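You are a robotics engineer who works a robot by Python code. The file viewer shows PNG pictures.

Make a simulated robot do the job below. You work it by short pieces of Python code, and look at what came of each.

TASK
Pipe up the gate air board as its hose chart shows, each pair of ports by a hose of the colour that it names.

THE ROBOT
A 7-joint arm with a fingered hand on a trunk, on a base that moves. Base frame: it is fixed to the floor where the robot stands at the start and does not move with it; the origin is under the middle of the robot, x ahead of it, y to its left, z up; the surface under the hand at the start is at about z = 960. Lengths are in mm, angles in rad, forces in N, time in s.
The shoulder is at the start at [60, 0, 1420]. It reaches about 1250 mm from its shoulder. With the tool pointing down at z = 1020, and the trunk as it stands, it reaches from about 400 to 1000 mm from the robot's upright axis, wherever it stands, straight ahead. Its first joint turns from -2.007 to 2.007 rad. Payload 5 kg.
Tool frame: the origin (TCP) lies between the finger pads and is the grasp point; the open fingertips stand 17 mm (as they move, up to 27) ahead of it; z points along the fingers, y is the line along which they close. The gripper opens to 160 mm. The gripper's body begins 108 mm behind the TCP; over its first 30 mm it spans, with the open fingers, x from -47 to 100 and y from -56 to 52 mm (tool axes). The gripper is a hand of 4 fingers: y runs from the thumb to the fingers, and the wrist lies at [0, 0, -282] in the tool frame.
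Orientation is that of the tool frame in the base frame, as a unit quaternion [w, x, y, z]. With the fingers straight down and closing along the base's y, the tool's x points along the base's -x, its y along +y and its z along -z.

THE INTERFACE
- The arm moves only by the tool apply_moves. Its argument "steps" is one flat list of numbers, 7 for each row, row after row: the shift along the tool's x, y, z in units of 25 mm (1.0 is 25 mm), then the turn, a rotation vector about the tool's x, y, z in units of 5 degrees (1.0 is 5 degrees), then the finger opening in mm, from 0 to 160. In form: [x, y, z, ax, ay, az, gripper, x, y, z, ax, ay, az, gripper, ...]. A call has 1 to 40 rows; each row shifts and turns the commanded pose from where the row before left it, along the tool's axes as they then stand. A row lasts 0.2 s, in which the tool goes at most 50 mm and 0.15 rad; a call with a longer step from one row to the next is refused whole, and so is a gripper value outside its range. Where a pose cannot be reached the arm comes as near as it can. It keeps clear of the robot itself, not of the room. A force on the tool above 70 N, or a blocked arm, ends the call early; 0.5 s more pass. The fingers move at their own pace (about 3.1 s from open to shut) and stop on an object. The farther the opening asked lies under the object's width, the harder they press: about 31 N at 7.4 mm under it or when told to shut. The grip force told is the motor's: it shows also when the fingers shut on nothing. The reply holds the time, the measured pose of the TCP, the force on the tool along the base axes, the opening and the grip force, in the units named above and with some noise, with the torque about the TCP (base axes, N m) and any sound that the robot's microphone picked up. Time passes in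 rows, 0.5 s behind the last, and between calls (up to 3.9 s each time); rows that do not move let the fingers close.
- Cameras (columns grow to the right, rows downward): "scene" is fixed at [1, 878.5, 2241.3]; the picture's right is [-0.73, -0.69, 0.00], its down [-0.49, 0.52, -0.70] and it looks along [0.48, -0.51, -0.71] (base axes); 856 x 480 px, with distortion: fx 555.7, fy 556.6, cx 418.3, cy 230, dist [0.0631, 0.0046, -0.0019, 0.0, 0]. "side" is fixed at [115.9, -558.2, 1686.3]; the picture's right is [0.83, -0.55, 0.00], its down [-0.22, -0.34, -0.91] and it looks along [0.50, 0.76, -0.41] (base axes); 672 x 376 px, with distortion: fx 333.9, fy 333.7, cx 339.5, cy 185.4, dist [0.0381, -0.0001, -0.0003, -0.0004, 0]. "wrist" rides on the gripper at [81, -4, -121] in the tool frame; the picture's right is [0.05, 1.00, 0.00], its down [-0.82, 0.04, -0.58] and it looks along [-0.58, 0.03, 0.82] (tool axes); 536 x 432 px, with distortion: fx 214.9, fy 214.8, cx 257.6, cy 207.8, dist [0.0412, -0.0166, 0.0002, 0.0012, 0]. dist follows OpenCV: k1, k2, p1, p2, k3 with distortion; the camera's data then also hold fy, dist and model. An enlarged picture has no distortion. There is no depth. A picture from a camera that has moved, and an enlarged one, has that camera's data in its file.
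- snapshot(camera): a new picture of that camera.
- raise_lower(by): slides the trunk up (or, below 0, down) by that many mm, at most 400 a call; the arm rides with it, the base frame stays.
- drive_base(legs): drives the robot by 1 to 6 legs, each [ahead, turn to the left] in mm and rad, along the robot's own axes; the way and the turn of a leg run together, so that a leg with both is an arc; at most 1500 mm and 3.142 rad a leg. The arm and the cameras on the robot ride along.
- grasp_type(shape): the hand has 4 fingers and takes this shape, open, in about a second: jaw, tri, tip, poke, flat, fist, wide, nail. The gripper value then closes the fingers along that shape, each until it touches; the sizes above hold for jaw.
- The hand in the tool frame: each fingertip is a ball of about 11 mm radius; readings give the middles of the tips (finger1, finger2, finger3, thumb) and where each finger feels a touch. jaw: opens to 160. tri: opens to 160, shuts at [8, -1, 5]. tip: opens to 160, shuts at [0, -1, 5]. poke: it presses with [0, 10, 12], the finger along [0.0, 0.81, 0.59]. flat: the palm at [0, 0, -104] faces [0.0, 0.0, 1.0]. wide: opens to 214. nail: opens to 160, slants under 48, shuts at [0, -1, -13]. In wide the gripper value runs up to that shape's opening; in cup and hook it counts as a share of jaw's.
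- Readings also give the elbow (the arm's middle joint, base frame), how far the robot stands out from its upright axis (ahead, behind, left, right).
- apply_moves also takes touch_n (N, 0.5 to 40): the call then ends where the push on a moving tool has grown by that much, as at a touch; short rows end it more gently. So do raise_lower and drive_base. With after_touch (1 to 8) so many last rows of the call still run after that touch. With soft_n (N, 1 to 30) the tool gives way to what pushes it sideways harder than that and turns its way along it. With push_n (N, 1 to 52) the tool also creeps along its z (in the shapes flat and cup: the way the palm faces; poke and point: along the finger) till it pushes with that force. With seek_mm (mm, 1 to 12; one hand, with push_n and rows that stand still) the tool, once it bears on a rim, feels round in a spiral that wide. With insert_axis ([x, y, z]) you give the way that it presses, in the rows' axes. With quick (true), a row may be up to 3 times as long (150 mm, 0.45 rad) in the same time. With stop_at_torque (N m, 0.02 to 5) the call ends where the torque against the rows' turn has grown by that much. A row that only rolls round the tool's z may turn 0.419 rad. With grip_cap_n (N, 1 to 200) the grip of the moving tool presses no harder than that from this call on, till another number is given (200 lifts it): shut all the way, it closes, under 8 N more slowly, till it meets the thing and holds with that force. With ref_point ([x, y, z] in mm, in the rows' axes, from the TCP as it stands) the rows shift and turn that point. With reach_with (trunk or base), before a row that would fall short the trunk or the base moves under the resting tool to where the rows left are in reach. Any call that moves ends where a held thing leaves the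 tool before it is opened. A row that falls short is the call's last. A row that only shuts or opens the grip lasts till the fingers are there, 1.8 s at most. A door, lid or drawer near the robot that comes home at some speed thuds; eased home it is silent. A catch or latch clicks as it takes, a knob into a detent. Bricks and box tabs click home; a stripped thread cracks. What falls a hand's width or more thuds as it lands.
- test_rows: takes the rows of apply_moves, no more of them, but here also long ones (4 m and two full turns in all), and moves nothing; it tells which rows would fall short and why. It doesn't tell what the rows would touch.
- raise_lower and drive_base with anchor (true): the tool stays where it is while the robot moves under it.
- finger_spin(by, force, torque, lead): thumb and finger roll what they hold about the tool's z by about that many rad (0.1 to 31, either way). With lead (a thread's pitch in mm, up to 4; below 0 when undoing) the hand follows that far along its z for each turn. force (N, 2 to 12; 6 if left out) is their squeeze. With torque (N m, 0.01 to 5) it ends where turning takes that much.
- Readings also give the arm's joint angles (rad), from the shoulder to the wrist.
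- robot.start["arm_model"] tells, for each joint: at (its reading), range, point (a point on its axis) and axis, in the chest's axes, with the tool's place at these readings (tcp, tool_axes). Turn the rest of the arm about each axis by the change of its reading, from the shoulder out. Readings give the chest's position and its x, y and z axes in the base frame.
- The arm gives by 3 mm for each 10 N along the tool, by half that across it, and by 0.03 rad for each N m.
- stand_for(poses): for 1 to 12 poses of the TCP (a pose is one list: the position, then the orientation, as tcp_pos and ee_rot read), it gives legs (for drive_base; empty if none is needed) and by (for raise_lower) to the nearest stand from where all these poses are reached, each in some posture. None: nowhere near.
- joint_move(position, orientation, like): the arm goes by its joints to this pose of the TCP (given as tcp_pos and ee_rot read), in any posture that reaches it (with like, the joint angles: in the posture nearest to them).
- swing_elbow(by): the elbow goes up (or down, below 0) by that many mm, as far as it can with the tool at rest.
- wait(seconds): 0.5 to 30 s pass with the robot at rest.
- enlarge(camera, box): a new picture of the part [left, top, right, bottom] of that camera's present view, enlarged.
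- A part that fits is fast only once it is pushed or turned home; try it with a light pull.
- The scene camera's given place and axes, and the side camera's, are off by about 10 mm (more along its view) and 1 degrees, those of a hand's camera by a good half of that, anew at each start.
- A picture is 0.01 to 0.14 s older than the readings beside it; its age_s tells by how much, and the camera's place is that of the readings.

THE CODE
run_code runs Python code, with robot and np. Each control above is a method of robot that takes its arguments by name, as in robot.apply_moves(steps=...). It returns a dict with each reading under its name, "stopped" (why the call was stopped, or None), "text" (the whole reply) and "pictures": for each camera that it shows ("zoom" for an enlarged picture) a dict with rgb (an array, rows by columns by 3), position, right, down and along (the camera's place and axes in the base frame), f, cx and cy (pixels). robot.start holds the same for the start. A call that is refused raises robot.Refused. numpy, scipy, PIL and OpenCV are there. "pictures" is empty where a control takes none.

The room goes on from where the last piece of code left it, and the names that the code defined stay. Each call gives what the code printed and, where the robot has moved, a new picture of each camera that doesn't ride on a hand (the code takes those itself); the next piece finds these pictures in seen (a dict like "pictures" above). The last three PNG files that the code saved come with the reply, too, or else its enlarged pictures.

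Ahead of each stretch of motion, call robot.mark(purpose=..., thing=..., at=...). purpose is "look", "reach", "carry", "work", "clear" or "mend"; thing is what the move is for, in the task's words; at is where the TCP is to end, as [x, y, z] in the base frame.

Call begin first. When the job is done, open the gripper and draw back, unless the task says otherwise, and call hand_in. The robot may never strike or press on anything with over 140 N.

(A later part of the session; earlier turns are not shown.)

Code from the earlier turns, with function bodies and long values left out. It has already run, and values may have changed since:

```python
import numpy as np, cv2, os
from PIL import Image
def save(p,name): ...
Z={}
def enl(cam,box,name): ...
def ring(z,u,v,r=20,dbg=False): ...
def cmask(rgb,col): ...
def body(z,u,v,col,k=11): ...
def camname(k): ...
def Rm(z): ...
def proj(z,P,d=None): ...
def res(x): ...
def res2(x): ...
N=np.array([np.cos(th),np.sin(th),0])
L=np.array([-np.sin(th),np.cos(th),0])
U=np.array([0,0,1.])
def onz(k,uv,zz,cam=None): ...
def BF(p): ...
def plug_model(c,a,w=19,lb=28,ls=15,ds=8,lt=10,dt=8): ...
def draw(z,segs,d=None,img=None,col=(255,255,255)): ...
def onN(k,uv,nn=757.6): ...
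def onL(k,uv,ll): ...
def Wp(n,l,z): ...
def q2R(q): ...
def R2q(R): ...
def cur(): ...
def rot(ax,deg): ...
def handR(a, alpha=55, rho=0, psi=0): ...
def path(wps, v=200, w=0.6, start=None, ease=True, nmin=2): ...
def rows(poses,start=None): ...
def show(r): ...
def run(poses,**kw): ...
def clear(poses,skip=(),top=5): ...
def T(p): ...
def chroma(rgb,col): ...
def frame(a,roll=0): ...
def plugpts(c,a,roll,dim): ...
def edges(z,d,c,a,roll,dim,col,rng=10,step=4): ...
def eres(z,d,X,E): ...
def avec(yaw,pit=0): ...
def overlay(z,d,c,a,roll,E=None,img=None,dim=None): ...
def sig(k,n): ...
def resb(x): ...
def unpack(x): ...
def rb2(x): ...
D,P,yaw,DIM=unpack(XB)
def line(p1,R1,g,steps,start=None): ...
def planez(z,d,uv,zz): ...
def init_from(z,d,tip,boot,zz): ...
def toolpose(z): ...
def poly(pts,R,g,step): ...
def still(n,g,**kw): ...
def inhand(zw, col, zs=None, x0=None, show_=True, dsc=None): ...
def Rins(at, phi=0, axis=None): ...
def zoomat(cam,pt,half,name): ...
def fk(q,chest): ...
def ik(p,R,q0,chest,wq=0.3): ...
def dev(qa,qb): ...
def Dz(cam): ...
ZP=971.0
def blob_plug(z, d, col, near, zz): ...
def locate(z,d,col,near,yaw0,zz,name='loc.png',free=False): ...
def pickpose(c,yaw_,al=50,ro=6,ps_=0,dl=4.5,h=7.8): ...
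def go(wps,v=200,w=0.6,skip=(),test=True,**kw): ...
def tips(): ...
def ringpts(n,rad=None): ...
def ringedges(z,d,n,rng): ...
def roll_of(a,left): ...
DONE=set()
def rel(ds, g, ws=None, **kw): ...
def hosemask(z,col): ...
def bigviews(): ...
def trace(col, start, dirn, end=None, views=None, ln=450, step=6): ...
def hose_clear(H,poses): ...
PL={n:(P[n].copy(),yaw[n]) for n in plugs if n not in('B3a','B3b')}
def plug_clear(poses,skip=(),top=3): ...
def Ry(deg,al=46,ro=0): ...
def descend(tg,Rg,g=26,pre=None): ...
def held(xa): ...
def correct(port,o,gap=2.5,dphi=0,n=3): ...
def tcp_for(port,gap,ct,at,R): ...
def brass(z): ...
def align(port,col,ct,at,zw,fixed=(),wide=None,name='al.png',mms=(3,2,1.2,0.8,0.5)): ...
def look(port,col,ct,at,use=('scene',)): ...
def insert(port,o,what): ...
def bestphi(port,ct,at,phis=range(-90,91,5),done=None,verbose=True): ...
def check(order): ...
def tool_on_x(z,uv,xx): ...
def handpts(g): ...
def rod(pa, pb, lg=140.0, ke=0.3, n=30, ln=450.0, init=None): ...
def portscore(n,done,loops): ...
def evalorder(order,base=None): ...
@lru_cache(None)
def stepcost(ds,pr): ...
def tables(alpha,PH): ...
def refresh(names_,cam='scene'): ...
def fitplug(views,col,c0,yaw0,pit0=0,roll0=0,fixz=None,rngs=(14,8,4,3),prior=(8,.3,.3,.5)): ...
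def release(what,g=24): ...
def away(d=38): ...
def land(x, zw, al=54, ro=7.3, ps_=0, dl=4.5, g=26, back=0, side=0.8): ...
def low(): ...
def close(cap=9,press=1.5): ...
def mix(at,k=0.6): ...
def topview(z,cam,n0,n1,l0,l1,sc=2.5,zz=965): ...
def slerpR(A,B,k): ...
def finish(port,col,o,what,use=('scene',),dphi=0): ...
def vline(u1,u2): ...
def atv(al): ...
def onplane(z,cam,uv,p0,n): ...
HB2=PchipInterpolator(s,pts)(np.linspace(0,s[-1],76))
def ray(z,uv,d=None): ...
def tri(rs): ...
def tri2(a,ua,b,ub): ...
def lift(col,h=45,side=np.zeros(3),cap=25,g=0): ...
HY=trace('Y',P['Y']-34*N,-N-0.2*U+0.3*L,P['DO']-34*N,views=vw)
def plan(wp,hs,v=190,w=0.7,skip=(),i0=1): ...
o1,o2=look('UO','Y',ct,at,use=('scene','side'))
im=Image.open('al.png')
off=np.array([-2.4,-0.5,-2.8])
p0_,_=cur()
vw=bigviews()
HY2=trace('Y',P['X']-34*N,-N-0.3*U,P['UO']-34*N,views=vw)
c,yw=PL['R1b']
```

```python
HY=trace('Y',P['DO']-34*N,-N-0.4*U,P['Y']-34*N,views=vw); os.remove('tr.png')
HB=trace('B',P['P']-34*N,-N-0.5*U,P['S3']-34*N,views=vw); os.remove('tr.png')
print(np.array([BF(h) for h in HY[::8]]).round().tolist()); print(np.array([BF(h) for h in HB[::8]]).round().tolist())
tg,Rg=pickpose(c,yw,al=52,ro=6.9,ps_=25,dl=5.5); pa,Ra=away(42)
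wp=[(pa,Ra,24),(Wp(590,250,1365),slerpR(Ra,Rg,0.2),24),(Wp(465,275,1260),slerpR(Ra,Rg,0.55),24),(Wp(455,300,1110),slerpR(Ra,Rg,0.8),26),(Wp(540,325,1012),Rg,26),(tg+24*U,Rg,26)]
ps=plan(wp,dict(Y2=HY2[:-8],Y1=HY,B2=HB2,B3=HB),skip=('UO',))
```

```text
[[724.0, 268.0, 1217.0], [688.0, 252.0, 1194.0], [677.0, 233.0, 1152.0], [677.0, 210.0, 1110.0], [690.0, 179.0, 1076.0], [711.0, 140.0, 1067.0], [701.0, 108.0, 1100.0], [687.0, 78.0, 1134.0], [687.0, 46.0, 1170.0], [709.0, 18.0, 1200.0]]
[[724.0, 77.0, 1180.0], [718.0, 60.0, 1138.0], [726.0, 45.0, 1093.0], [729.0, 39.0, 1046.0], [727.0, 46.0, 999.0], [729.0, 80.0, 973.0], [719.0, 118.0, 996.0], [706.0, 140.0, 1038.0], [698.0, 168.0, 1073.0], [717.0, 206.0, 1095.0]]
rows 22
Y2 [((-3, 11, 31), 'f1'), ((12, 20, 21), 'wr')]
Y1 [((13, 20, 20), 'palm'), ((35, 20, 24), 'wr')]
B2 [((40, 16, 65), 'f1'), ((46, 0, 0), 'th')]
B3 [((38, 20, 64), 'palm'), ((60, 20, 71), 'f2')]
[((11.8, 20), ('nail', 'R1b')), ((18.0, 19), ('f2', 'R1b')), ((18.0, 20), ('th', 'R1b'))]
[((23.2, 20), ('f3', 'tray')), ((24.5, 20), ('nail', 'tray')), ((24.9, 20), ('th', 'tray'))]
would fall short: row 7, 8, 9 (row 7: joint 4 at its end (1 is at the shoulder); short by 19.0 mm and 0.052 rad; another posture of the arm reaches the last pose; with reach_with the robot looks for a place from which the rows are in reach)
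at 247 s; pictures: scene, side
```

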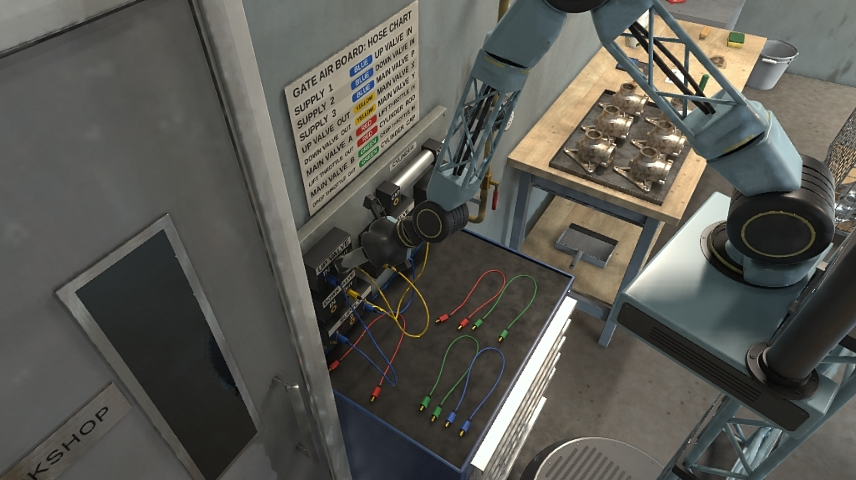

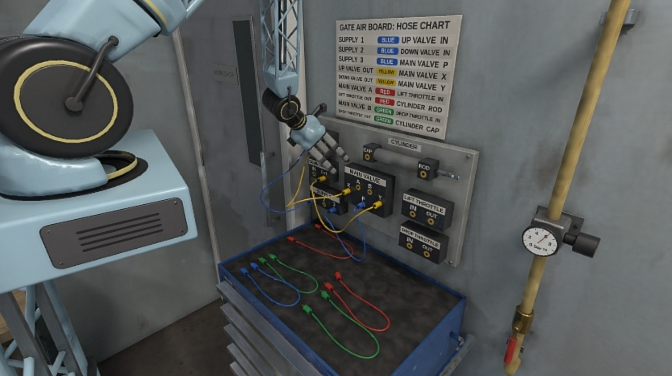

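```python
wp=[(pa,Ra,24),(Wp(600,270,1365),slerpR(Ra,Rg,0.35),24),(Wp(480,340,1280),slerpR(Ra,Rg,0.9),24),(Wp(462,350,1130),Rg,26),(Wp(540,335,1008),Rg,26),(tg+24*U,Rg,26)]
ps=plan(wp,dict(Y2=HY2[:-8],Y1=HY,B2=HB2,B3=HB),skip=('UO',))
```

```text
rows 24
Y2 [((12, 22, 21), 'wr'), ((17, 13, 39), 'f3')]
Y1 [((13, 22, 20), 'palm'), ((35, 22, 24), 'wr')]
B2 [((25, 17, 60), 'f1'), ((46, 0, 0), 'th')]
B3 [((38, 22, 64), 'palm'), ((60, 22, 71), 'f2')]
[((11.8, 22), ('nail', 'R1b')), ((17.9, 21), ('f2', 'R1b')), ((18.0, 22), ('th', 'R1b'))]
[((23.2, 22), ('f3', 'tray')), ((24.5, 22), ('nail', 'tray')), ((24.9, 22), ('th', 'tray'))]
every row is in reach
at 247 s; pictures: scene, side
```

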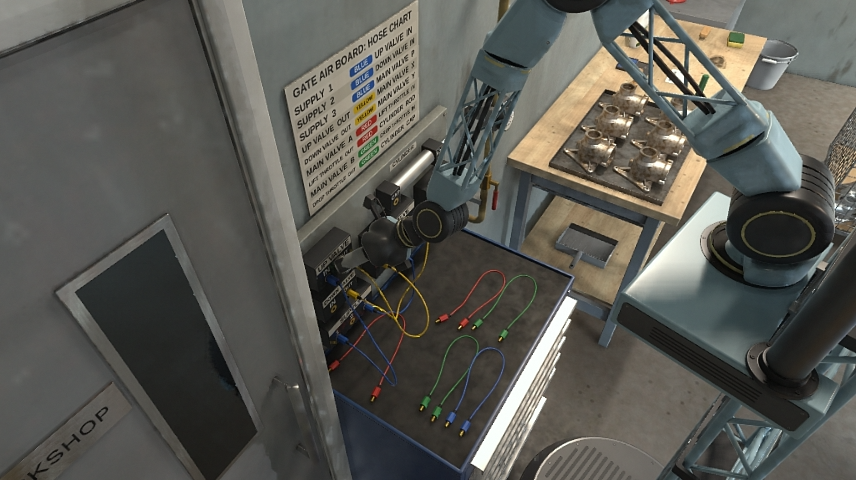

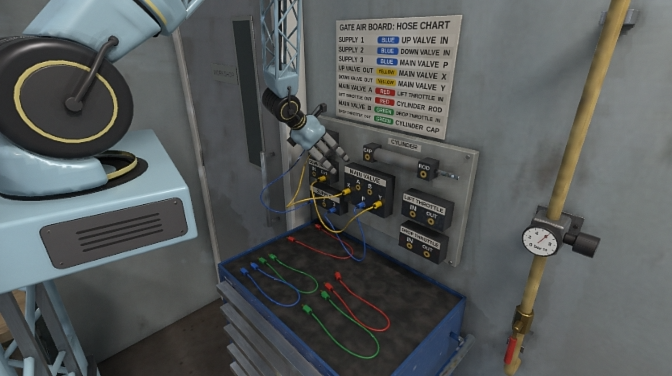

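```python
release('yellow plug in UP VALVE OUT')
pa,Ra=away(42); wp[0]=(pa,Ra,24)
robot.mark(purpose='reach',thing='red hose plug',at=tg.round().tolist())
go(wp,v=200,w=0.7)
zw=enl('wrist',[170,125,360,275],'zw'); x=locate(zw,D['wrist'],'R',c,yw,970.5)
a,b=bigviews(); save(a,'a.png')
```

```text
t 249.1 stop None tcpBF [ 751.8  264.2 1327.2] F [0.4 0.7 0.1] w 23.8 gf 0.0 q [-0.3   0.79  0.37  2.11  0.43 -0.63  1.57]
   fingertips: [[30.3, 124.7, -14.6], [0.1, 22.8, -10.6], [-29.9, 124.2, -13.6], [0.9, -24.9, -12.9]]
   joints allow a turn about the tool's z of: [2.793, -6.109]
[((9.1, 0), ('nail', 'UP')), ((12.1, 0), ('th', 'UP')), ((14.7, 0), ('f2', 'UP'))]
t 254.4 stop None tcpBF [655.4 345.8 993.8] F [-0.2 -0.1  0.4] w 24.1 gf 0.1 q [-0.3   1.49  0.18  1.67 -1.01 -0.77  1.27]
   fingertips: [[29.8, 123.3, -16.2], [0.1, 22.8, -10.6], [-29.3, 124.0, -15.5], [0.5, -25.8, -13.1]]
   joints allow a turn about the tool's z of: [3.665, -3.665]
   err [1.5 3.3 1.3] [-0.04 -0.13  0.21]
plug [647.7 341.4 970.6] yaw 100.8 pitch -0.0 roll 9.0 inl 53 60
at 254 s; pictures: scene, side, zw.png, loc.png, a.png
```

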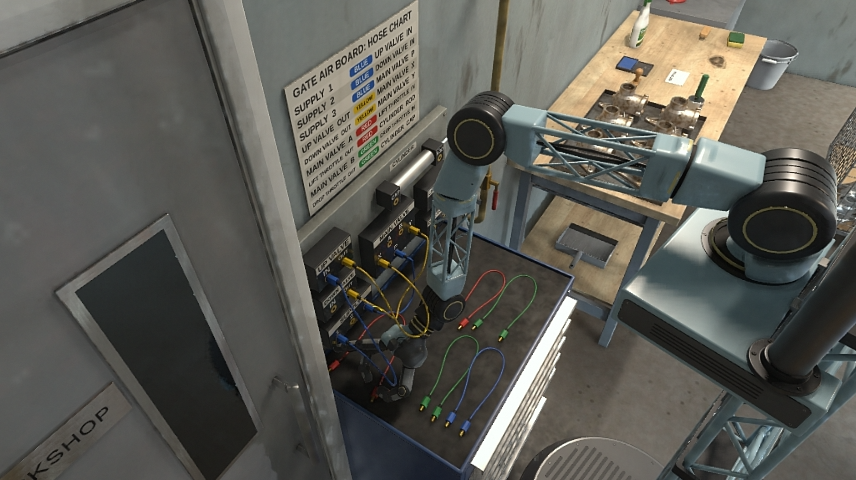

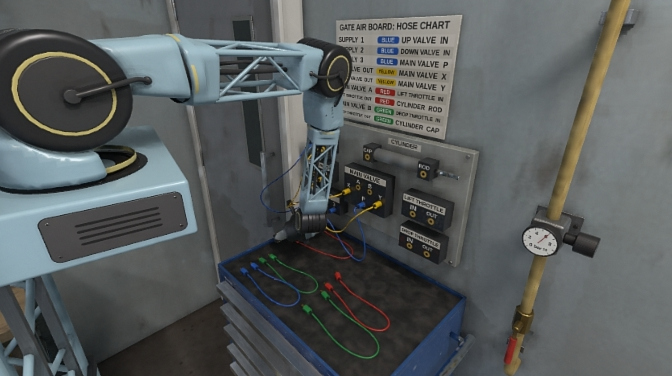

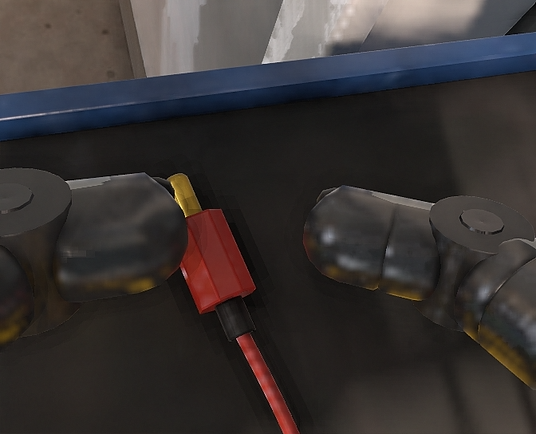

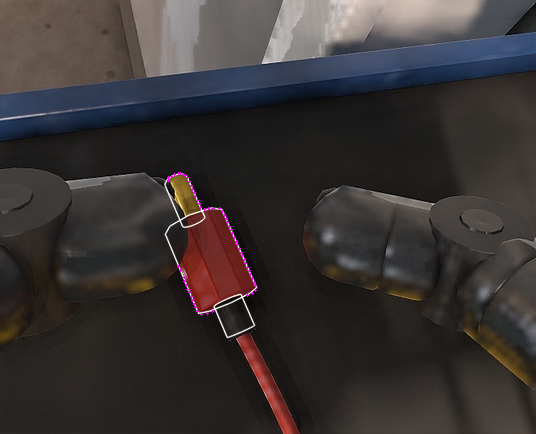

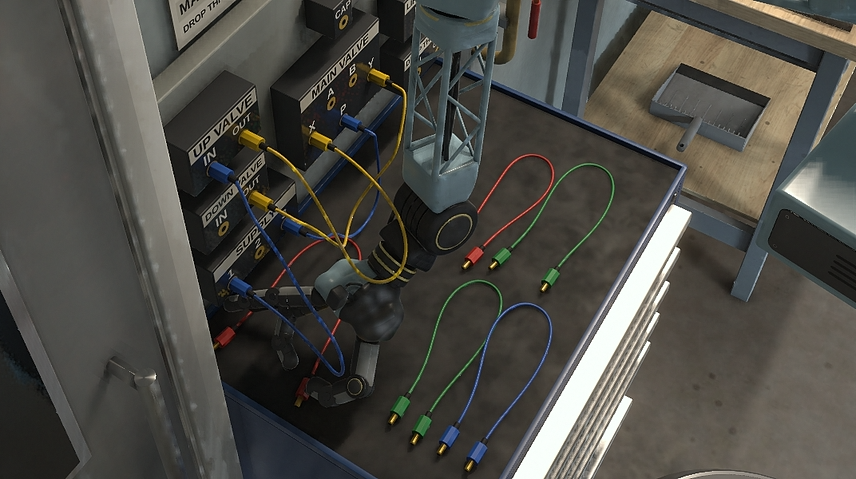

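```python
land(x,zw,al=52,ro=6.9,ps_=25,dl=5.5,side=3.0,g=28)
print(low())
if low()<978: close(); del PL['R1b']
zw=enl('wrist',[170,125,360,275],'zw')
```

```text
shift [-3.  -0.4  0. ] h 24.9 turn 0.0
t 256.9 stop stopped in row 8: the force on the tool changed by as much as was asked; the commanded pose now lies on the row's line, as far along as the tool got tcpBF [651.2 345.1 967.6] F [-0.8  0.7  0.9] w 27.6 gf 0.1 q [-0.3   1.54  0.18  1.64 -1.   -0.77  1.26]
   fingertips: [[29.8, 123.3, -16.2], [-0.8, 25.4, -10.7], [-29.8, 125.8, -15.2], [0.7, -26.7, -15.0]]
   touch: [-, -, [-37.6, 123.2, -8.8], [-8.4, -27.7, -1.8]]
   joints allow a turn about the tool's z of: [3.142, -3.491]
   stopped in row 8: the force on the tool changed by as much as was asked; the commanded pose now lies on the row's line, as far along as the tool got
tips [[767.0, 321.3, 1016.2], [672.6, 330.4, 976.7], [766.3, 284.4, 969.3], [621.5, 340.9, 974.0]]
975.3329058486547
t 258.9 stop None tcpBF [653.6 342.4 968.1] F [ 1.7 -2.1  6.5] w 8.1 gf 9.5 q [-0.31  1.54  0.18  1.64 -0.98 -0.78  1.23]
   mean force: [1.47, -1.83, 5.86]
   fingertips: [[29.8, 102.8, 0.7], [0.4, 12.5, -11.9], [-29.3, 118.5, -9.9], [-0.2, -19.9, -13.8]]
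   touch: [-, [-1.7, 4.9, -5.5], [-37.3, 118.0, -5.0], [-2.4, -11.0, -6.2]]
   joints allow a turn about the tool's z of: [3.142, -3.491]
tips [[753.5, 335.9, 1005.9], [662.1, 330.7, 977.5], [762.8, 287.0, 968.9], [630.6, 337.1, 973.5]]
at 259 s; pictures: scene, side, zw.png
```

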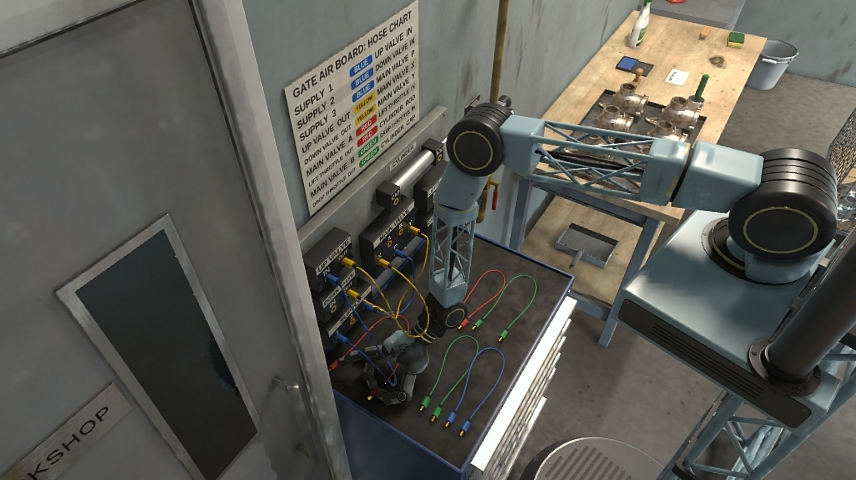

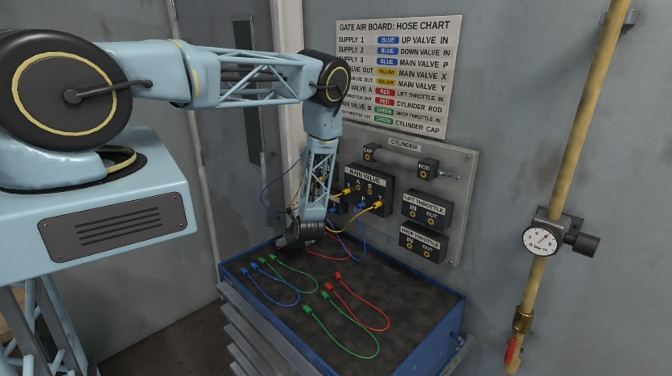

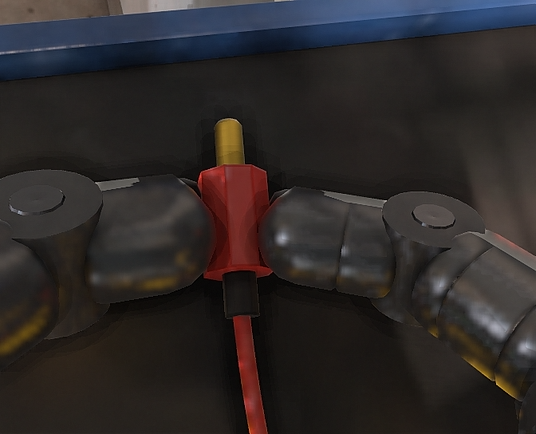

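```python
robot.mark(purpose='carry',thing='red hose plug to LIFT THROTTLE OUT',at=(P['LO']-30*N).round().tolist())
ct,at=lift('R',38,-75*N-30*L)
am=mix(at,0.4); bestphi('LO',ct,am,phis=range(-60,61,5))
sc_=seen['scene']
for uv in ((508,157),(690,218)): print([BF(planez(sc_,D['scene'],uv,z_)).round() for z_ in (800,900)])
p_,R_=cur(); Rl=Ry(20,50,0); phi=-30; Ri=Rins(am,phi)
wp=[(Wp(535,200,1015),slerpR(R_,Rl,0.35),0),(Wp(535,-20,1025),Rl,0),(Wp(540,-290,1050),Rl,0),(Wp(565,-385,1170),Ri,0)]
ps=plan(wp,dict(Y2=HY2,Y1=HY,B2=HB2,B3=HB),v=200)
```

```text
t 260.5 stop None tcpBF [ 577.7  310.8 1006.7] F [ 0.5  0.4 -0.1] w 5.2 gf 11.1 q [-0.28  1.47  0.16  1.87 -0.91 -0.89  1.09]
   fingertips: [[30.2, 93.3, 6.2], [-0.7, 12.7, -11.0], [-29.5, 99.1, 3.3], [0.5, -19.9, -12.9]]
   touch: [-, [-2.1, 5.0, -4.5], -, [-3.3, -10.8, -4.2]]
   joints allow a turn about the tool's z of: [3.491, -3.665]
in hand c [ 0.9 -1.7 -4. ] alpha 48.4 side -5.8 sd [0.  0.  0.1] [0.1 0.2] off [0. 0. 0.] n 106 0
LO -60:11 -55:13 -50:13 -45:13 -40:13 -35:13 -30:13 -25:13 -20:13 -15:13 -10:13 -5:13 0:13 5:13 10:13 15:13 20:13 25:13 30:13 35:13 40:13 45:14 50:11 55:5 60:-1f1/CYL
[array([ 875., -899.,  800.]), array([ 827., -777.,  900.])]
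[array([ 143., -928.,  800.]), array([ 145., -804.,  900.])]
rows 23
Y2 [((32, 0, 34), 'cam'), ((63, 0, 31), 'palm')]
Y1 [((53, 1, 30), 'f1'), ((78, 0, 32), 'f3')]
B2 [((84, 0, 65), 'f1'), ((117, 0, 59), 'f2')]
B3 [((63, 2, 61), 'f1'), ((82, 0, 61), 'f3')]
[((12.1, 4), ('f3', 'R2b')), ((29.8, 0), ('th', 'G1a')), ((31.0, 3), ('f3', 'R2a'))]
[((23.2, 0), ('f3', 'tray')), ((29.0, 12), ('f3', 'rimR')), ((42.8, 0), ('nail', 'tray'))]
every row is in reach
at 260 s; pictures: scene, side, ih.png
```

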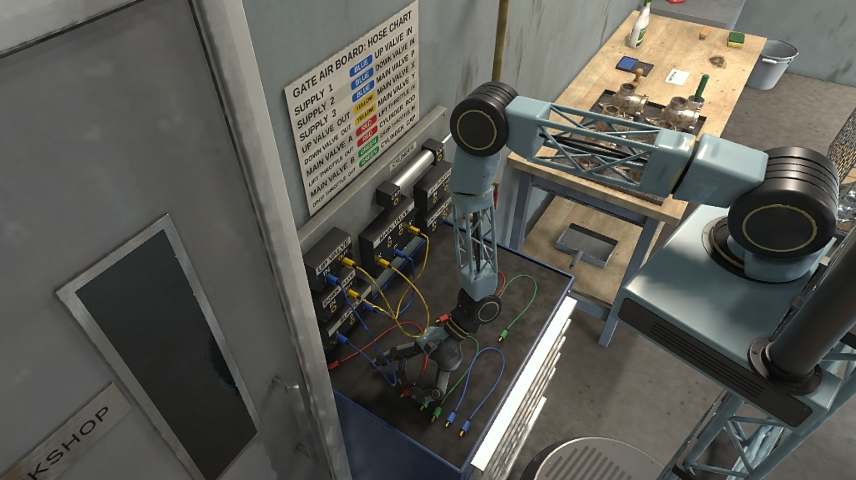

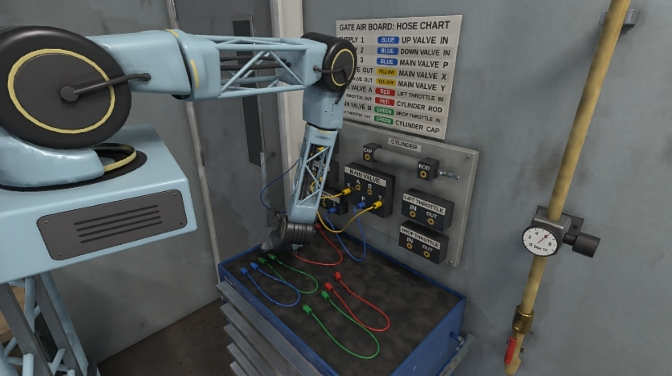

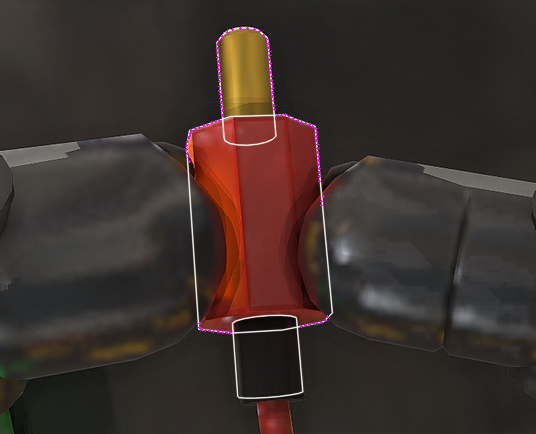

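```python
wp=[(Wp(535,200,1025),slerpR(R_,Rl,0.35),0),(Wp(540,-20,1065),Rl,0),(Wp(548,-310,1110),slerpR(Rl,Ri,0.5),0)]
go(wp,v=190,w=0.7)
a,b=bigviews(); save(a,'a.png'); save(b,'b.png')
```

```text
[((22.9, 0), ('f3', 'tray')), ((41.5, 0), ('nail', 'tray')), ((41.9, 0), ('th', 'tray'))]
t 264.8 stop None tcpBF [ 546.3 -307.3 1111.8] F [0.9 0.7 0.9] w 5.2 gf 10.8 q [ 0.59  1.21 -0.13  2.05 -1.18 -1.02  1.84]
   fingertips: [[29.9, 92.9, 4.9], [-0.7, 12.7, -11.0], [-30.1, 93.2, 5.2], [0.5, -19.9, -12.9]]
   touch: [-, [-2.2, 5.5, -3.3], -, [-2.2, -11.7, -3.5]]
   joints allow a turn about the tool's z of: [4.538, -5.585]
   err [-1.7  2.7  1.8] [-0.34  0.16  0.19]
at 265 s; pictures: scene, side, a.png, b.png
```

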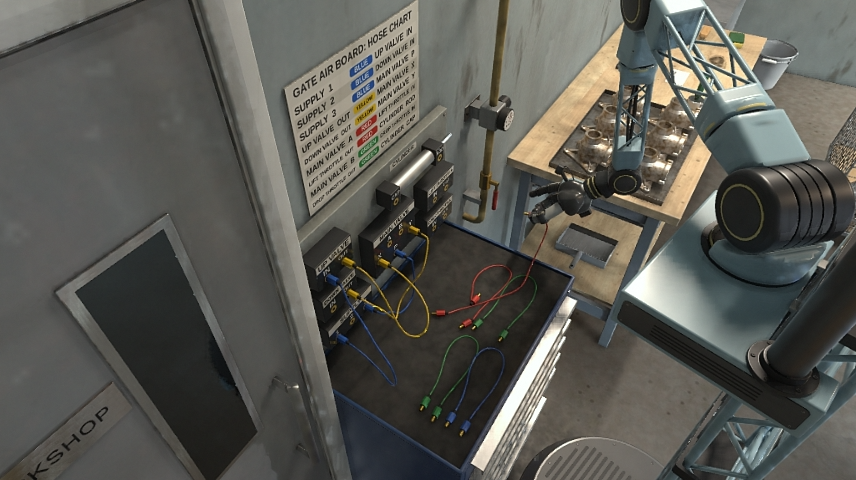

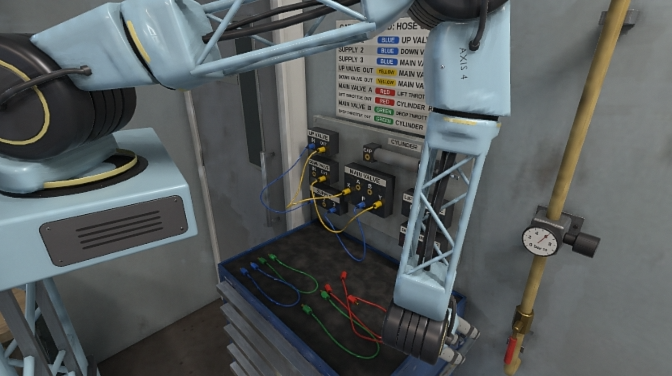

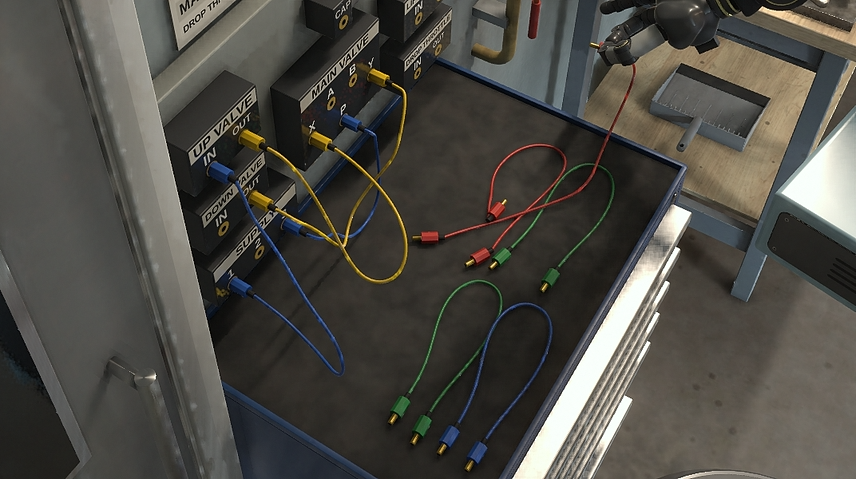

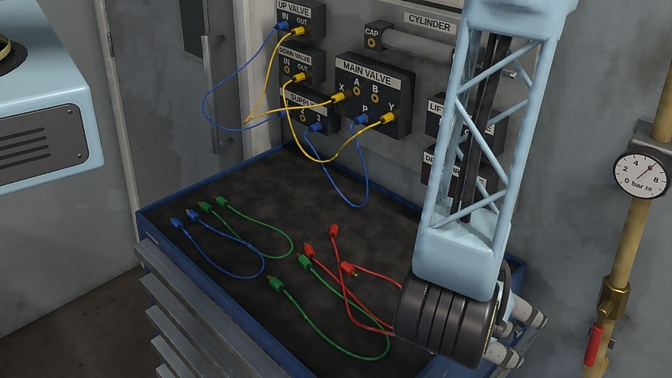

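```python
phi=-35; Ri=Rins(am,phi); pre=tcp_for('LO',9,ct,am,Ri)-2*L
wp=[(Wp(590,-235,1200),Ri,0),(pre-40*N,Ri,0),(pre,Ri,0)]
ps=plan(wp,{},v=180,w=0.65)
go(wp,v=180,w=0.65)
o1,o2=look('LO','R',ct,am,use=('scene',))
a,b=bigviews(); save(a,'a.png')
```

```text
rows 10
[((141.0, 8), ('th', 'Y')), ((165.6, 8), ('nail', 'Y')), ((182.0, 8), ('f2', 'Y'))]
[((25.0, 8), ('nail', 'LIFT')), ((28.0, 8), ('th', 'LIFT')), ((29.9, 8), ('f2', 'LIFT'))]
every row is in reach
[((25.0, 9), ('nail', 'LIFT')), ((28.0, 9), ('th', 'LIFT')), ((29.9, 9), ('f2', 'LIFT'))]
t 267.5 stop None tcpBF [ 727.5 -175.6 1212.6] F [ 0.4 -0.2  0.1] w 4.9 gf 11.3 q [ 0.42  1.03  0.11  2.02 -1.07 -0.8   2.42]
   fingertips: [[29.9, 94.0, 4.6], [-0.7, 12.7, -11.0], [-30.1, 94.5, 5.5], [0.5, -19.9, -12.9]]
   touch: [-, [-3.5, 5.0, -3.8], -, [-2.6, -11.5, -2.8]]
   joints allow a turn about the tool's z of: [3.491, -6.283]
   err [0.6 0.2 1.5] [ 0.41 -0.28 -0.24]
tip-port [-9.37 -0.33 -0.54] yaw -0.6 pitch 2.7 board off [ 3.5 -4.2 -1. ] [(86, {'LI': 28, 'LO': 48}), (0, {'LI': 48, 'LO': 48})]
ray shift 1.4 score 50
tip-port [-9.11  0.41 -1.68] yaw -0.3 pitch 2.2 board off [ 3.5 -4.3 -0.8] [(83, {'LI': 28, 'LO': 48}), (0, {'LI': 48, 'LO': 48}), (54, {})]
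at 268 s; pictures: scene, side, al.png, a.png
```

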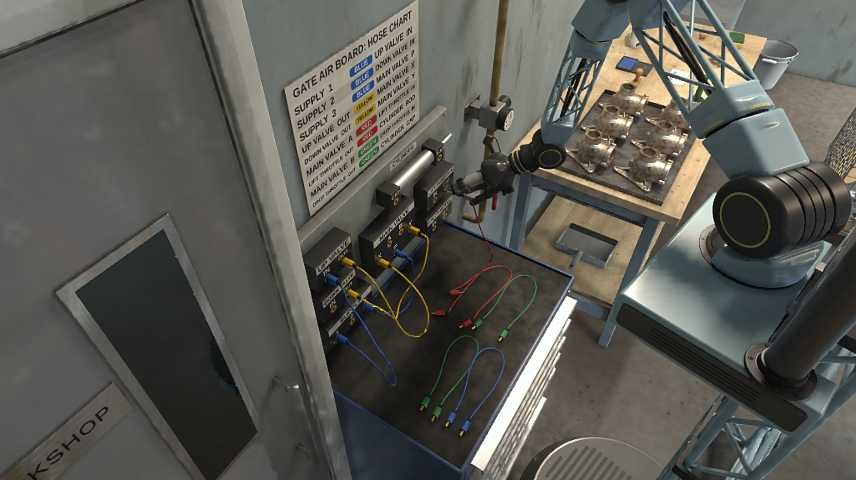

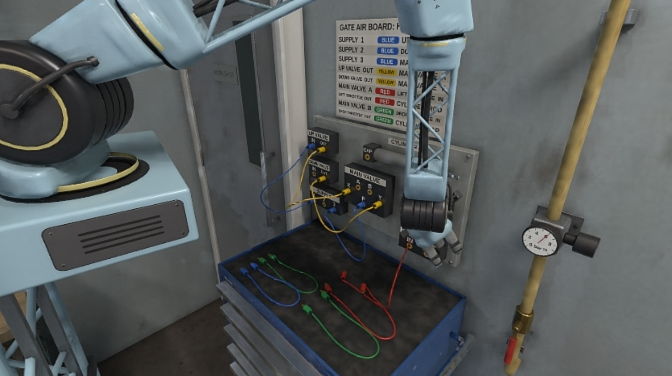

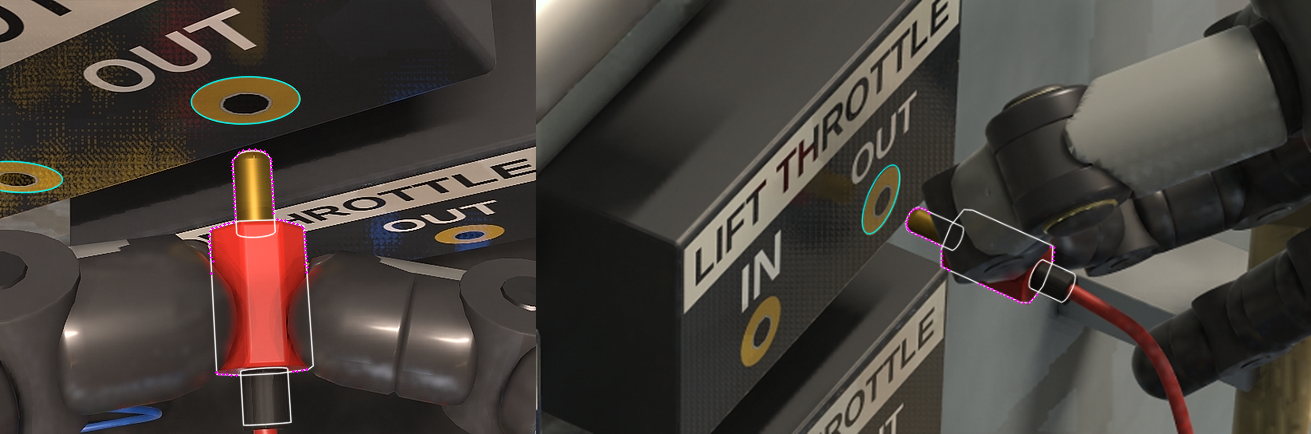

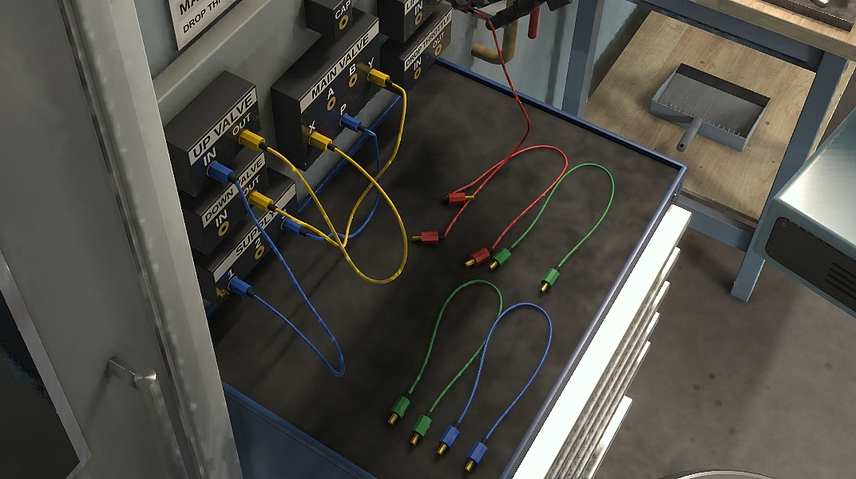

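```python
o1,o2=finish('LO','R',o2,('red','LIFT THROTTLE OUT'),use=('scene',))
print(DONE)
zs=zoomat('scene',Wp(625,-30,971),55,'zs')
```

```text
held [ 0.9 -1.7 -3.2] alpha 44.0 move [ 6.  -0.5  2.6] turn 2.2
t 268.9 stop None tcpBF [ 734.  -176.9 1213. ] F [-0.1  0.3  0. ] w 4.9 gf 11.3 q [ 0.42  1.01  0.12  2.   -1.11 -0.74  2.49]
   fingertips: [[29.9, 94.0, 4.6], [-0.7, 12.7, -11.0], [-30.1, 94.5, 5.5], [0.5, -19.9, -12.9]]
   touch: [-, [-2.4, 4.6, -2.1], -, [-1.3, -11.2, -3.4]]
   joints allow a turn about the tool's z of: [3.665, -6.283]
tip-port [-3.23 -1.24  1.09] yaw -0.3 pitch -0.3 board off [ 3.9 -5.2 -0.3] [(82, {'LI': 29, 'LO': 43}), (0, {'LI': 48, 'LO': 43})]
ray shift 2.1 score 44
tip-port [-2.97 -0.42 -0.15] yaw -0.0 pitch -0.4 board off [ 3.8 -5.4  0.1] [(82, {'LI': 29, 'LO': 43}), (0, {'LI': 48, 'LO': 43}), (48, {})]
t 270.9 stop None tcpBF [ 743.8 -176.9 1215. ] F [-3.8  2.  -0.5] w 4.6 gf 24.9 q [ 0.41  1.01  0.13  1.97 -1.13 -0.73  2.52]
   fingertips: [[29.3, 94.8, 4.8], [-0.7, 12.7, -11.0], [-29.8, 93.9, 3.7], [0.5, -19.9, -12.9]]
   touch: [-, [-3.4, 5.1, -2.5], -, [-1.7, -10.7, -2.0]]
   joints allow a turn about the tool's z of: [3.665, -6.283]
depth 6.8
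t 272.8 stop None tcpBF [ 753.6 -175.5 1213.4] F [-14.   -0.4  -0.5] w 5.2 gf 25.1 q [ 0.39  1.02  0.12  1.95 -1.13 -0.72  2.54]
   fingertips: [[29.3, 94.8, 4.8], [-0.7, 12.7, -11.0], [-29.8, 93.9, 3.7], [0.5, -19.9, -12.9]]
   touch: [-, [-2.3, 5.1, -2.4], -, [-1.0, -10.8, -1.4]]
   joints allow a turn about the tool's z of: [3.665, -6.283]
   heard: snap
depth 16.7
SNAP LO
{'UO', 'P', 'Y', 'LO', 'S1', 'X', 'DO', 'UI', 'S3'}
at 273 s; pictures: scene, side, al.png, zw.png, zs.png
```

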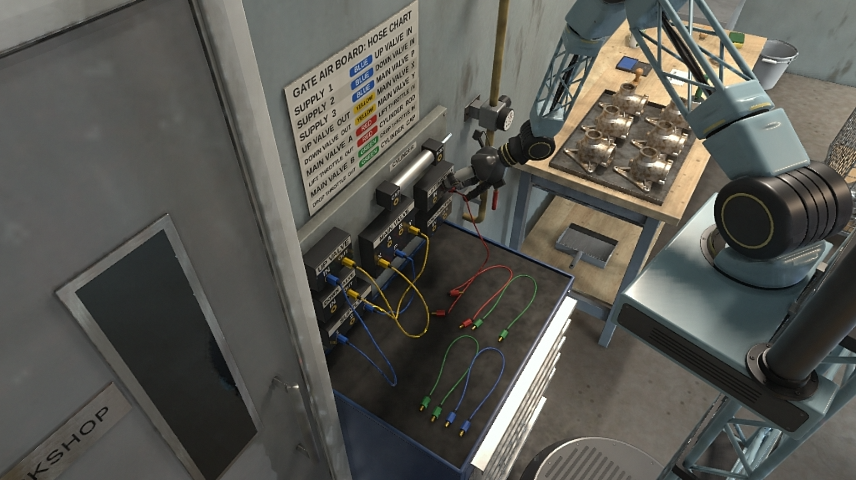

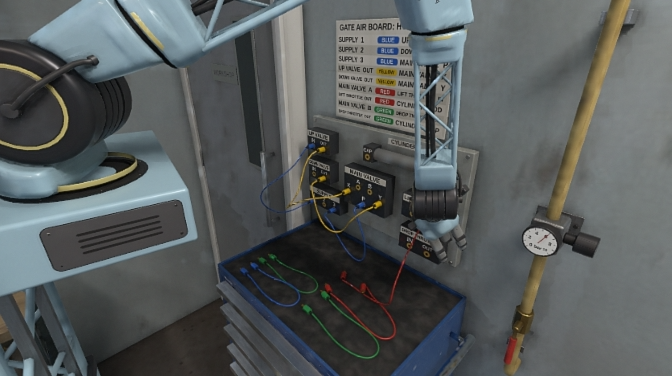

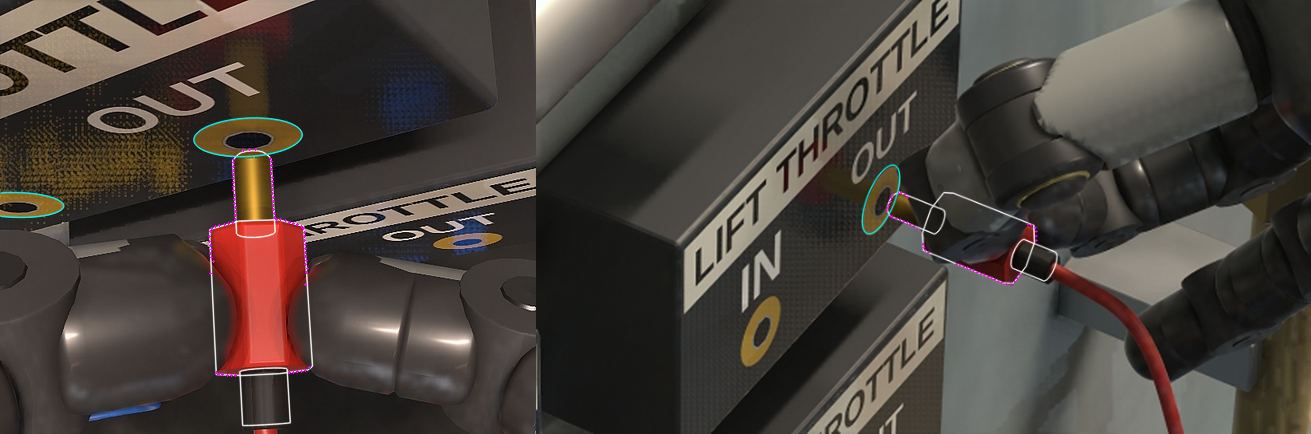

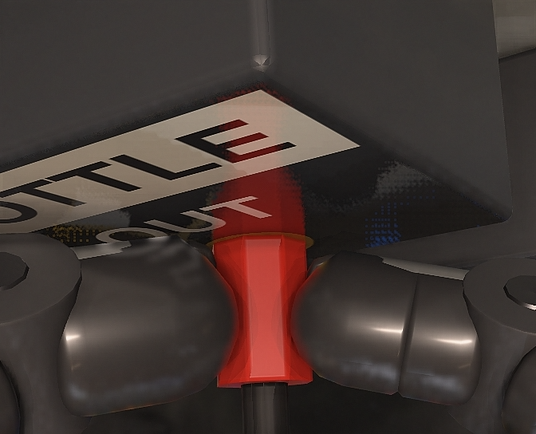

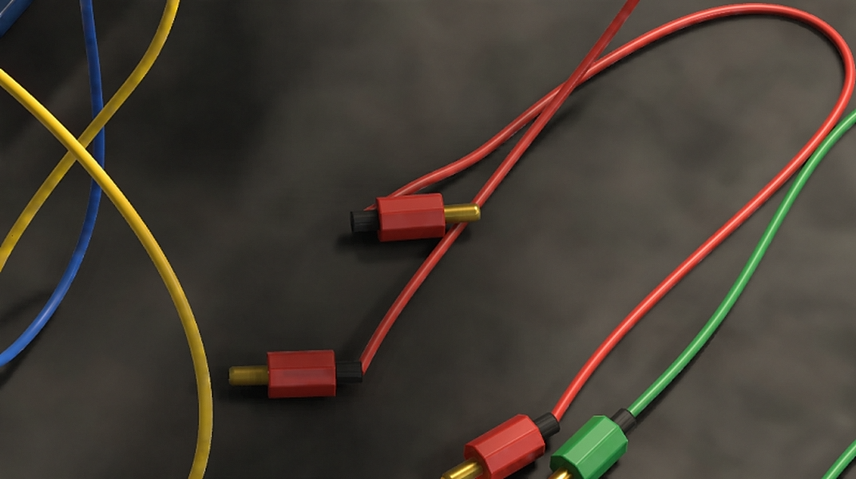

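```python
for n,uv,yw in (('R1a',(301,373),45),('R2a',(411,217),-135),('R2b',(503,445),65),('G2a',(590,445),75)):
    c=planez(zs,D['scene'],uv,ZP); PL[n]=(c,np.radians(yw))
refresh(['R1a','R2a','R2b','G2a','G2b'])
vw=bigviews(); c,yw=PL['R1a']
HR1=trace('R',c-22*avec(yw),-L,P['LO']-34*N,views=vw); print(np.array([BF(h) for h in HR1[::6]]).round().tolist())
for ps_ in (-20,-10,0,10,20):
    tg,Rg=pickpose(c,yw,al=52,ro=6.9,ps_=ps_,dl=5.5); ps=[(tg,Rg,26)]
    print(ps_,plug_clear(ps,skip=('R1a',),top=3),hose_clear(HB,ps)[:1],hose_clear(HY,ps)[:1],hose_clear(HR1[6:],ps)[:2],BF(tg+Rg@np.array([-30,125,-15])))
```

```text
R1a plug [636.4  47.8 971. ] yaw 34.9 pitch 0.5 roll -2.3 inl 98 98
R2a plug [639.2 -35.6 971. ] yaw -141.8 pitch -0.1 roll 4.3 inl 74 78
R2b plug [558.5  37.3 971. ] yaw 66.4 pitch 0.2 roll -4.5 inl 88 93
G2a plug [532.6  22.6 971. ] yaw 79.0 pitch -0.2 roll 9.8 inl 83 91
G2b plug [457.9  17.1 971. ] yaw 87.9 pitch 0.1 roll -3.8 inl 88 93
[[618.0, 35.0, 971.0], [620.0, -1.0, 973.0], [621.0, -37.0, 974.0], [618.0, -72.0, 976.0], [615.0, -107.0, 983.0], [612.0, -140.0, 998.0], [607.0, -163.0, 1024.0], [612.0, -167.0, 1059.0], [630.0, -162.0, 1090.0], [648.0, -159.0, 1121.0], [664.0, -162.0, 1153.0], [681.0, -165.0, 1184.0], [704.0, -170.0, 1211.0]]
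-20 [((0.6, 0), ('th', 'R2b')), ((15.1, 0), ('th', 'G2a')), ((19.9, 0), ('f3', 'R2a'))] [((42, 0, 28), 'f1')] [((85, 0, 59), 'cam')] [((22, 0, 9), 'f3'), ((29, 0, 11), 'palm')] [725.5 -46.1 969.2]
-10 [((8.3, 0), ('th', 'R2b')), ((16.9, 0), ('f3', 'R2a')), ((18.1, 0), ('f2', 'R2a'))] [((58, 0, 28), 'f1')] [((85, 0, 58), 'cam')] [((16, 0, 9), 'f3'), ((29, 0, 0), 'f2')] [708.3 -61.  969.2]
0 [((13.8, 0), ('f3', 'R2a')), ((14.4, 0), ('f2', 'R2a')), ((17.7, 0), ('th', 'R2b'))] [((71, 0, 32), 'f2')] [((84, 0, 57), 'cam')] [((10, 0, 10), 'f3'), ((24, 0, 0), 'f2')] [688.8 -72.7 969.2]
10 [((12.3, 0), ('f3', 'R2a')), ((12.5, 0), ('f2', 'R2a')), ((21.6, 0), ('palm', 'G2a'))] [((75, 0, 34), 'nail')] [((82, 0, 57), 'cam')] [((3, 0, 11), 'f3'), ((16, 0, 2), 'f2')] [667.6 -80.8 969.2]
20 [((12.1, 0), ('f3', 'R2a')), ((13.3, 0), ('f2', 'R2a')), ((22.5, 0), ('palm', 'G2a'))] [((78, 0, 34), 'nail')] [((79, 0, 57), 'cam')] [((-3, 0, 13), 'f3'), ((10, 0, 2), 'f2')] [645.2 -85.1 969.2]
at 273 s; pictures: tr.png
```

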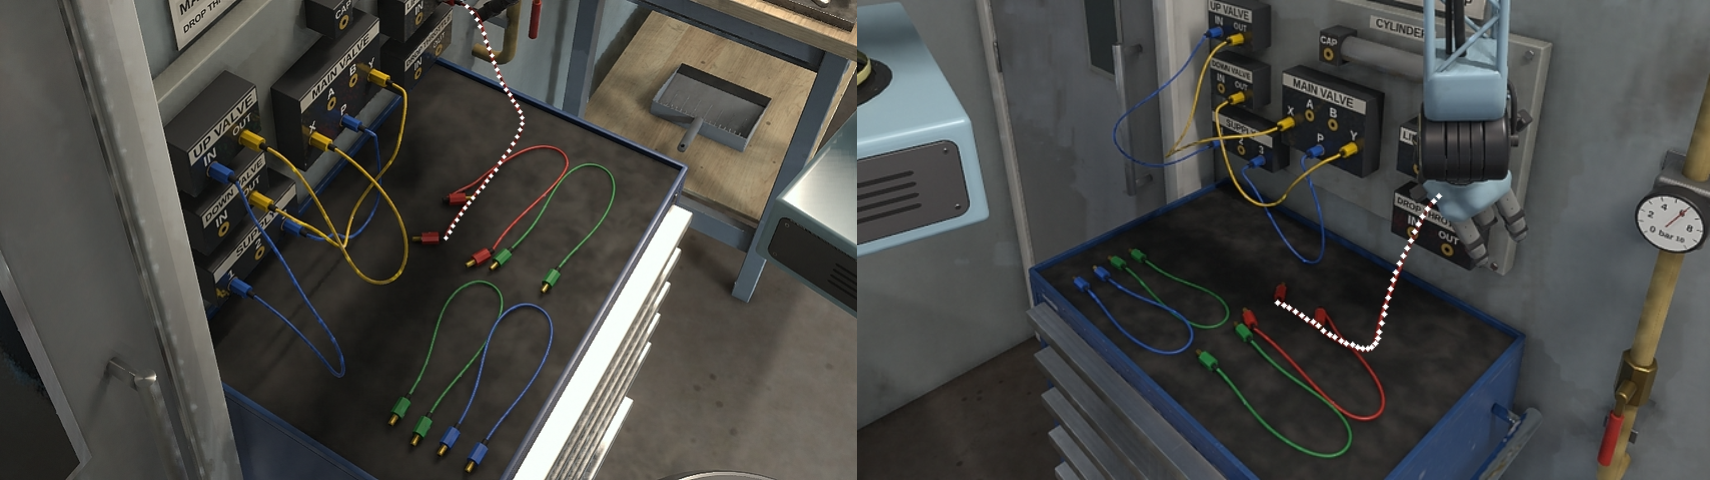

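```python
tg,Rg=pickpose(c,yw,al=52,ro=6.9,ps_=0,dl=5.5); pa,Ra=away(42)
wp=[(pa,Ra,24),(Wp(630,-150,1250),slerpR(Ra,Rg,0.25),24),(Wp(590,-30,1190),slerpR(Ra,Rg,0.7),24),(Wp(620,42,1060),Rg,26),(tg+24*U,Rg,26)]
ps=plan(wp,dict(R1=HR1[:-5],Y2=HY2,Y1=HY,B3=HB),skip=('LO',))
```

```text
rows 16
R1 [((26, 14, 0), 'nail'), ((27, 14, 0), 'th')]
Y2 [((129, 12, 12), 'cam'), ((143, 9, 14), 'th')]
Y1 [((79, 14, 59), 'cam'), ((86, 10, 59), 'nail')]
B3 [((68, 14, 29), 'f2'), ((72, 14, 32), 'nail')]
[((13.3, 14), ('nail', 'R1a')), ((19.1, 14), ('th', 'R1a')), ((23.9, 14), ('f2', 'R1a'))]
[((23.2, 14), ('f3', 'tray')), ((24.5, 14), ('nail', 'tray')), ((24.9, 14), ('th', 'tray'))]
every row is in reach
at 273 s; pictures: scene, side
```

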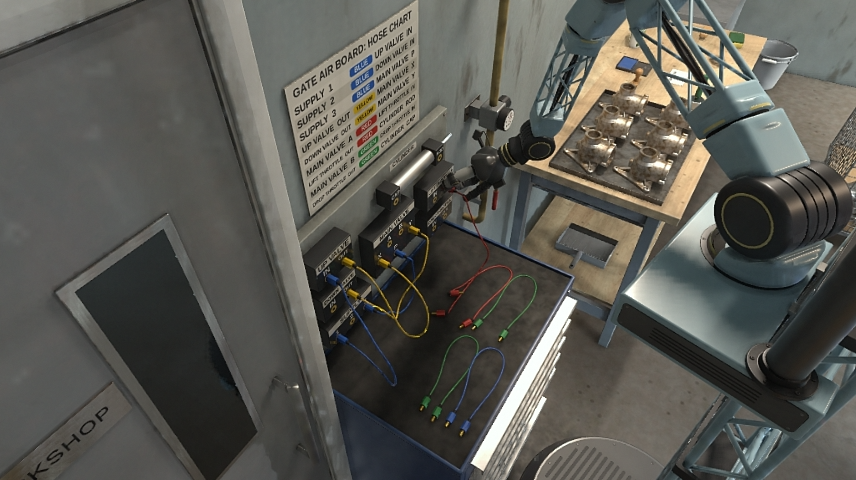

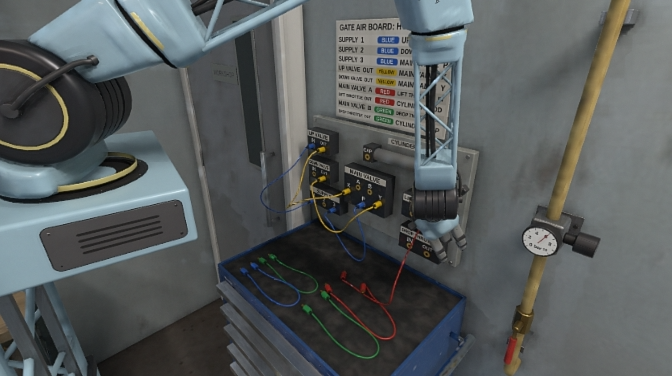

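```python
release('red plug in LIFT THROTTLE OUT')
pa,Ra=away(42); wp[0]=(pa,Ra,24)
robot.mark(purpose='reach',thing='other plug of the red hose',at=tg.round().tolist())
go(wp,v=200,w=0.7)
zw=enl('wrist',[170,125,360,275],'zw'); x=locate(zw,D['wrist'],'R',c,yw,970.5)
z=robot.snapshot(camera='wrist')['pictures']['wrist']; save(z,'w.png')
```

```text
t 274.8 stop None tcpBF [ 752.5 -176.2 1214.1] F [-0.3 -0.9 -0.2] w 23.9 gf 0.1 q [ 0.4   1.02  0.12  1.96 -1.12 -0.72  2.52]
   fingertips: [[29.8, 121.1, -12.2], [0.7, 22.8, -10.2], [-30.1, 123.7, -12.8], [0.2, -24.8, -13.5]]
   joints allow a turn about the tool's z of: [3.665, -6.283]
[((7.5, 0), ('nail', 'LIFT')), ((9.7, 0), ('th', 'LIFT')), ((14.3, 0), ('f2', 'LIFT'))]
t 278.4 stop None tcpBF [641.4  50.  992.8] F [0.5 1.2 0.1] w 24.1 gf 0.0 q [-0.04  1.48  0.02  1.99 -0.54 -1.18  1.18]
   fingertips: [[29.6, 124.8, -15.0], [0.7, 22.8, -10.2], [-29.9, 126.3, -14.5], [0.2, -24.8, -13.5]]
   joints allow a turn about the tool's z of: [2.618, -2.618]
   err [-0.1  2.2  0.3] [ 0.03 -0.01 -0.07]
plug [638.   46.7 970.6] yaw 34.9 pitch -0.1 roll 1.7 inl 77 81
at 278 s; pictures: scene, side, zw.png, loc.png, w.png
```

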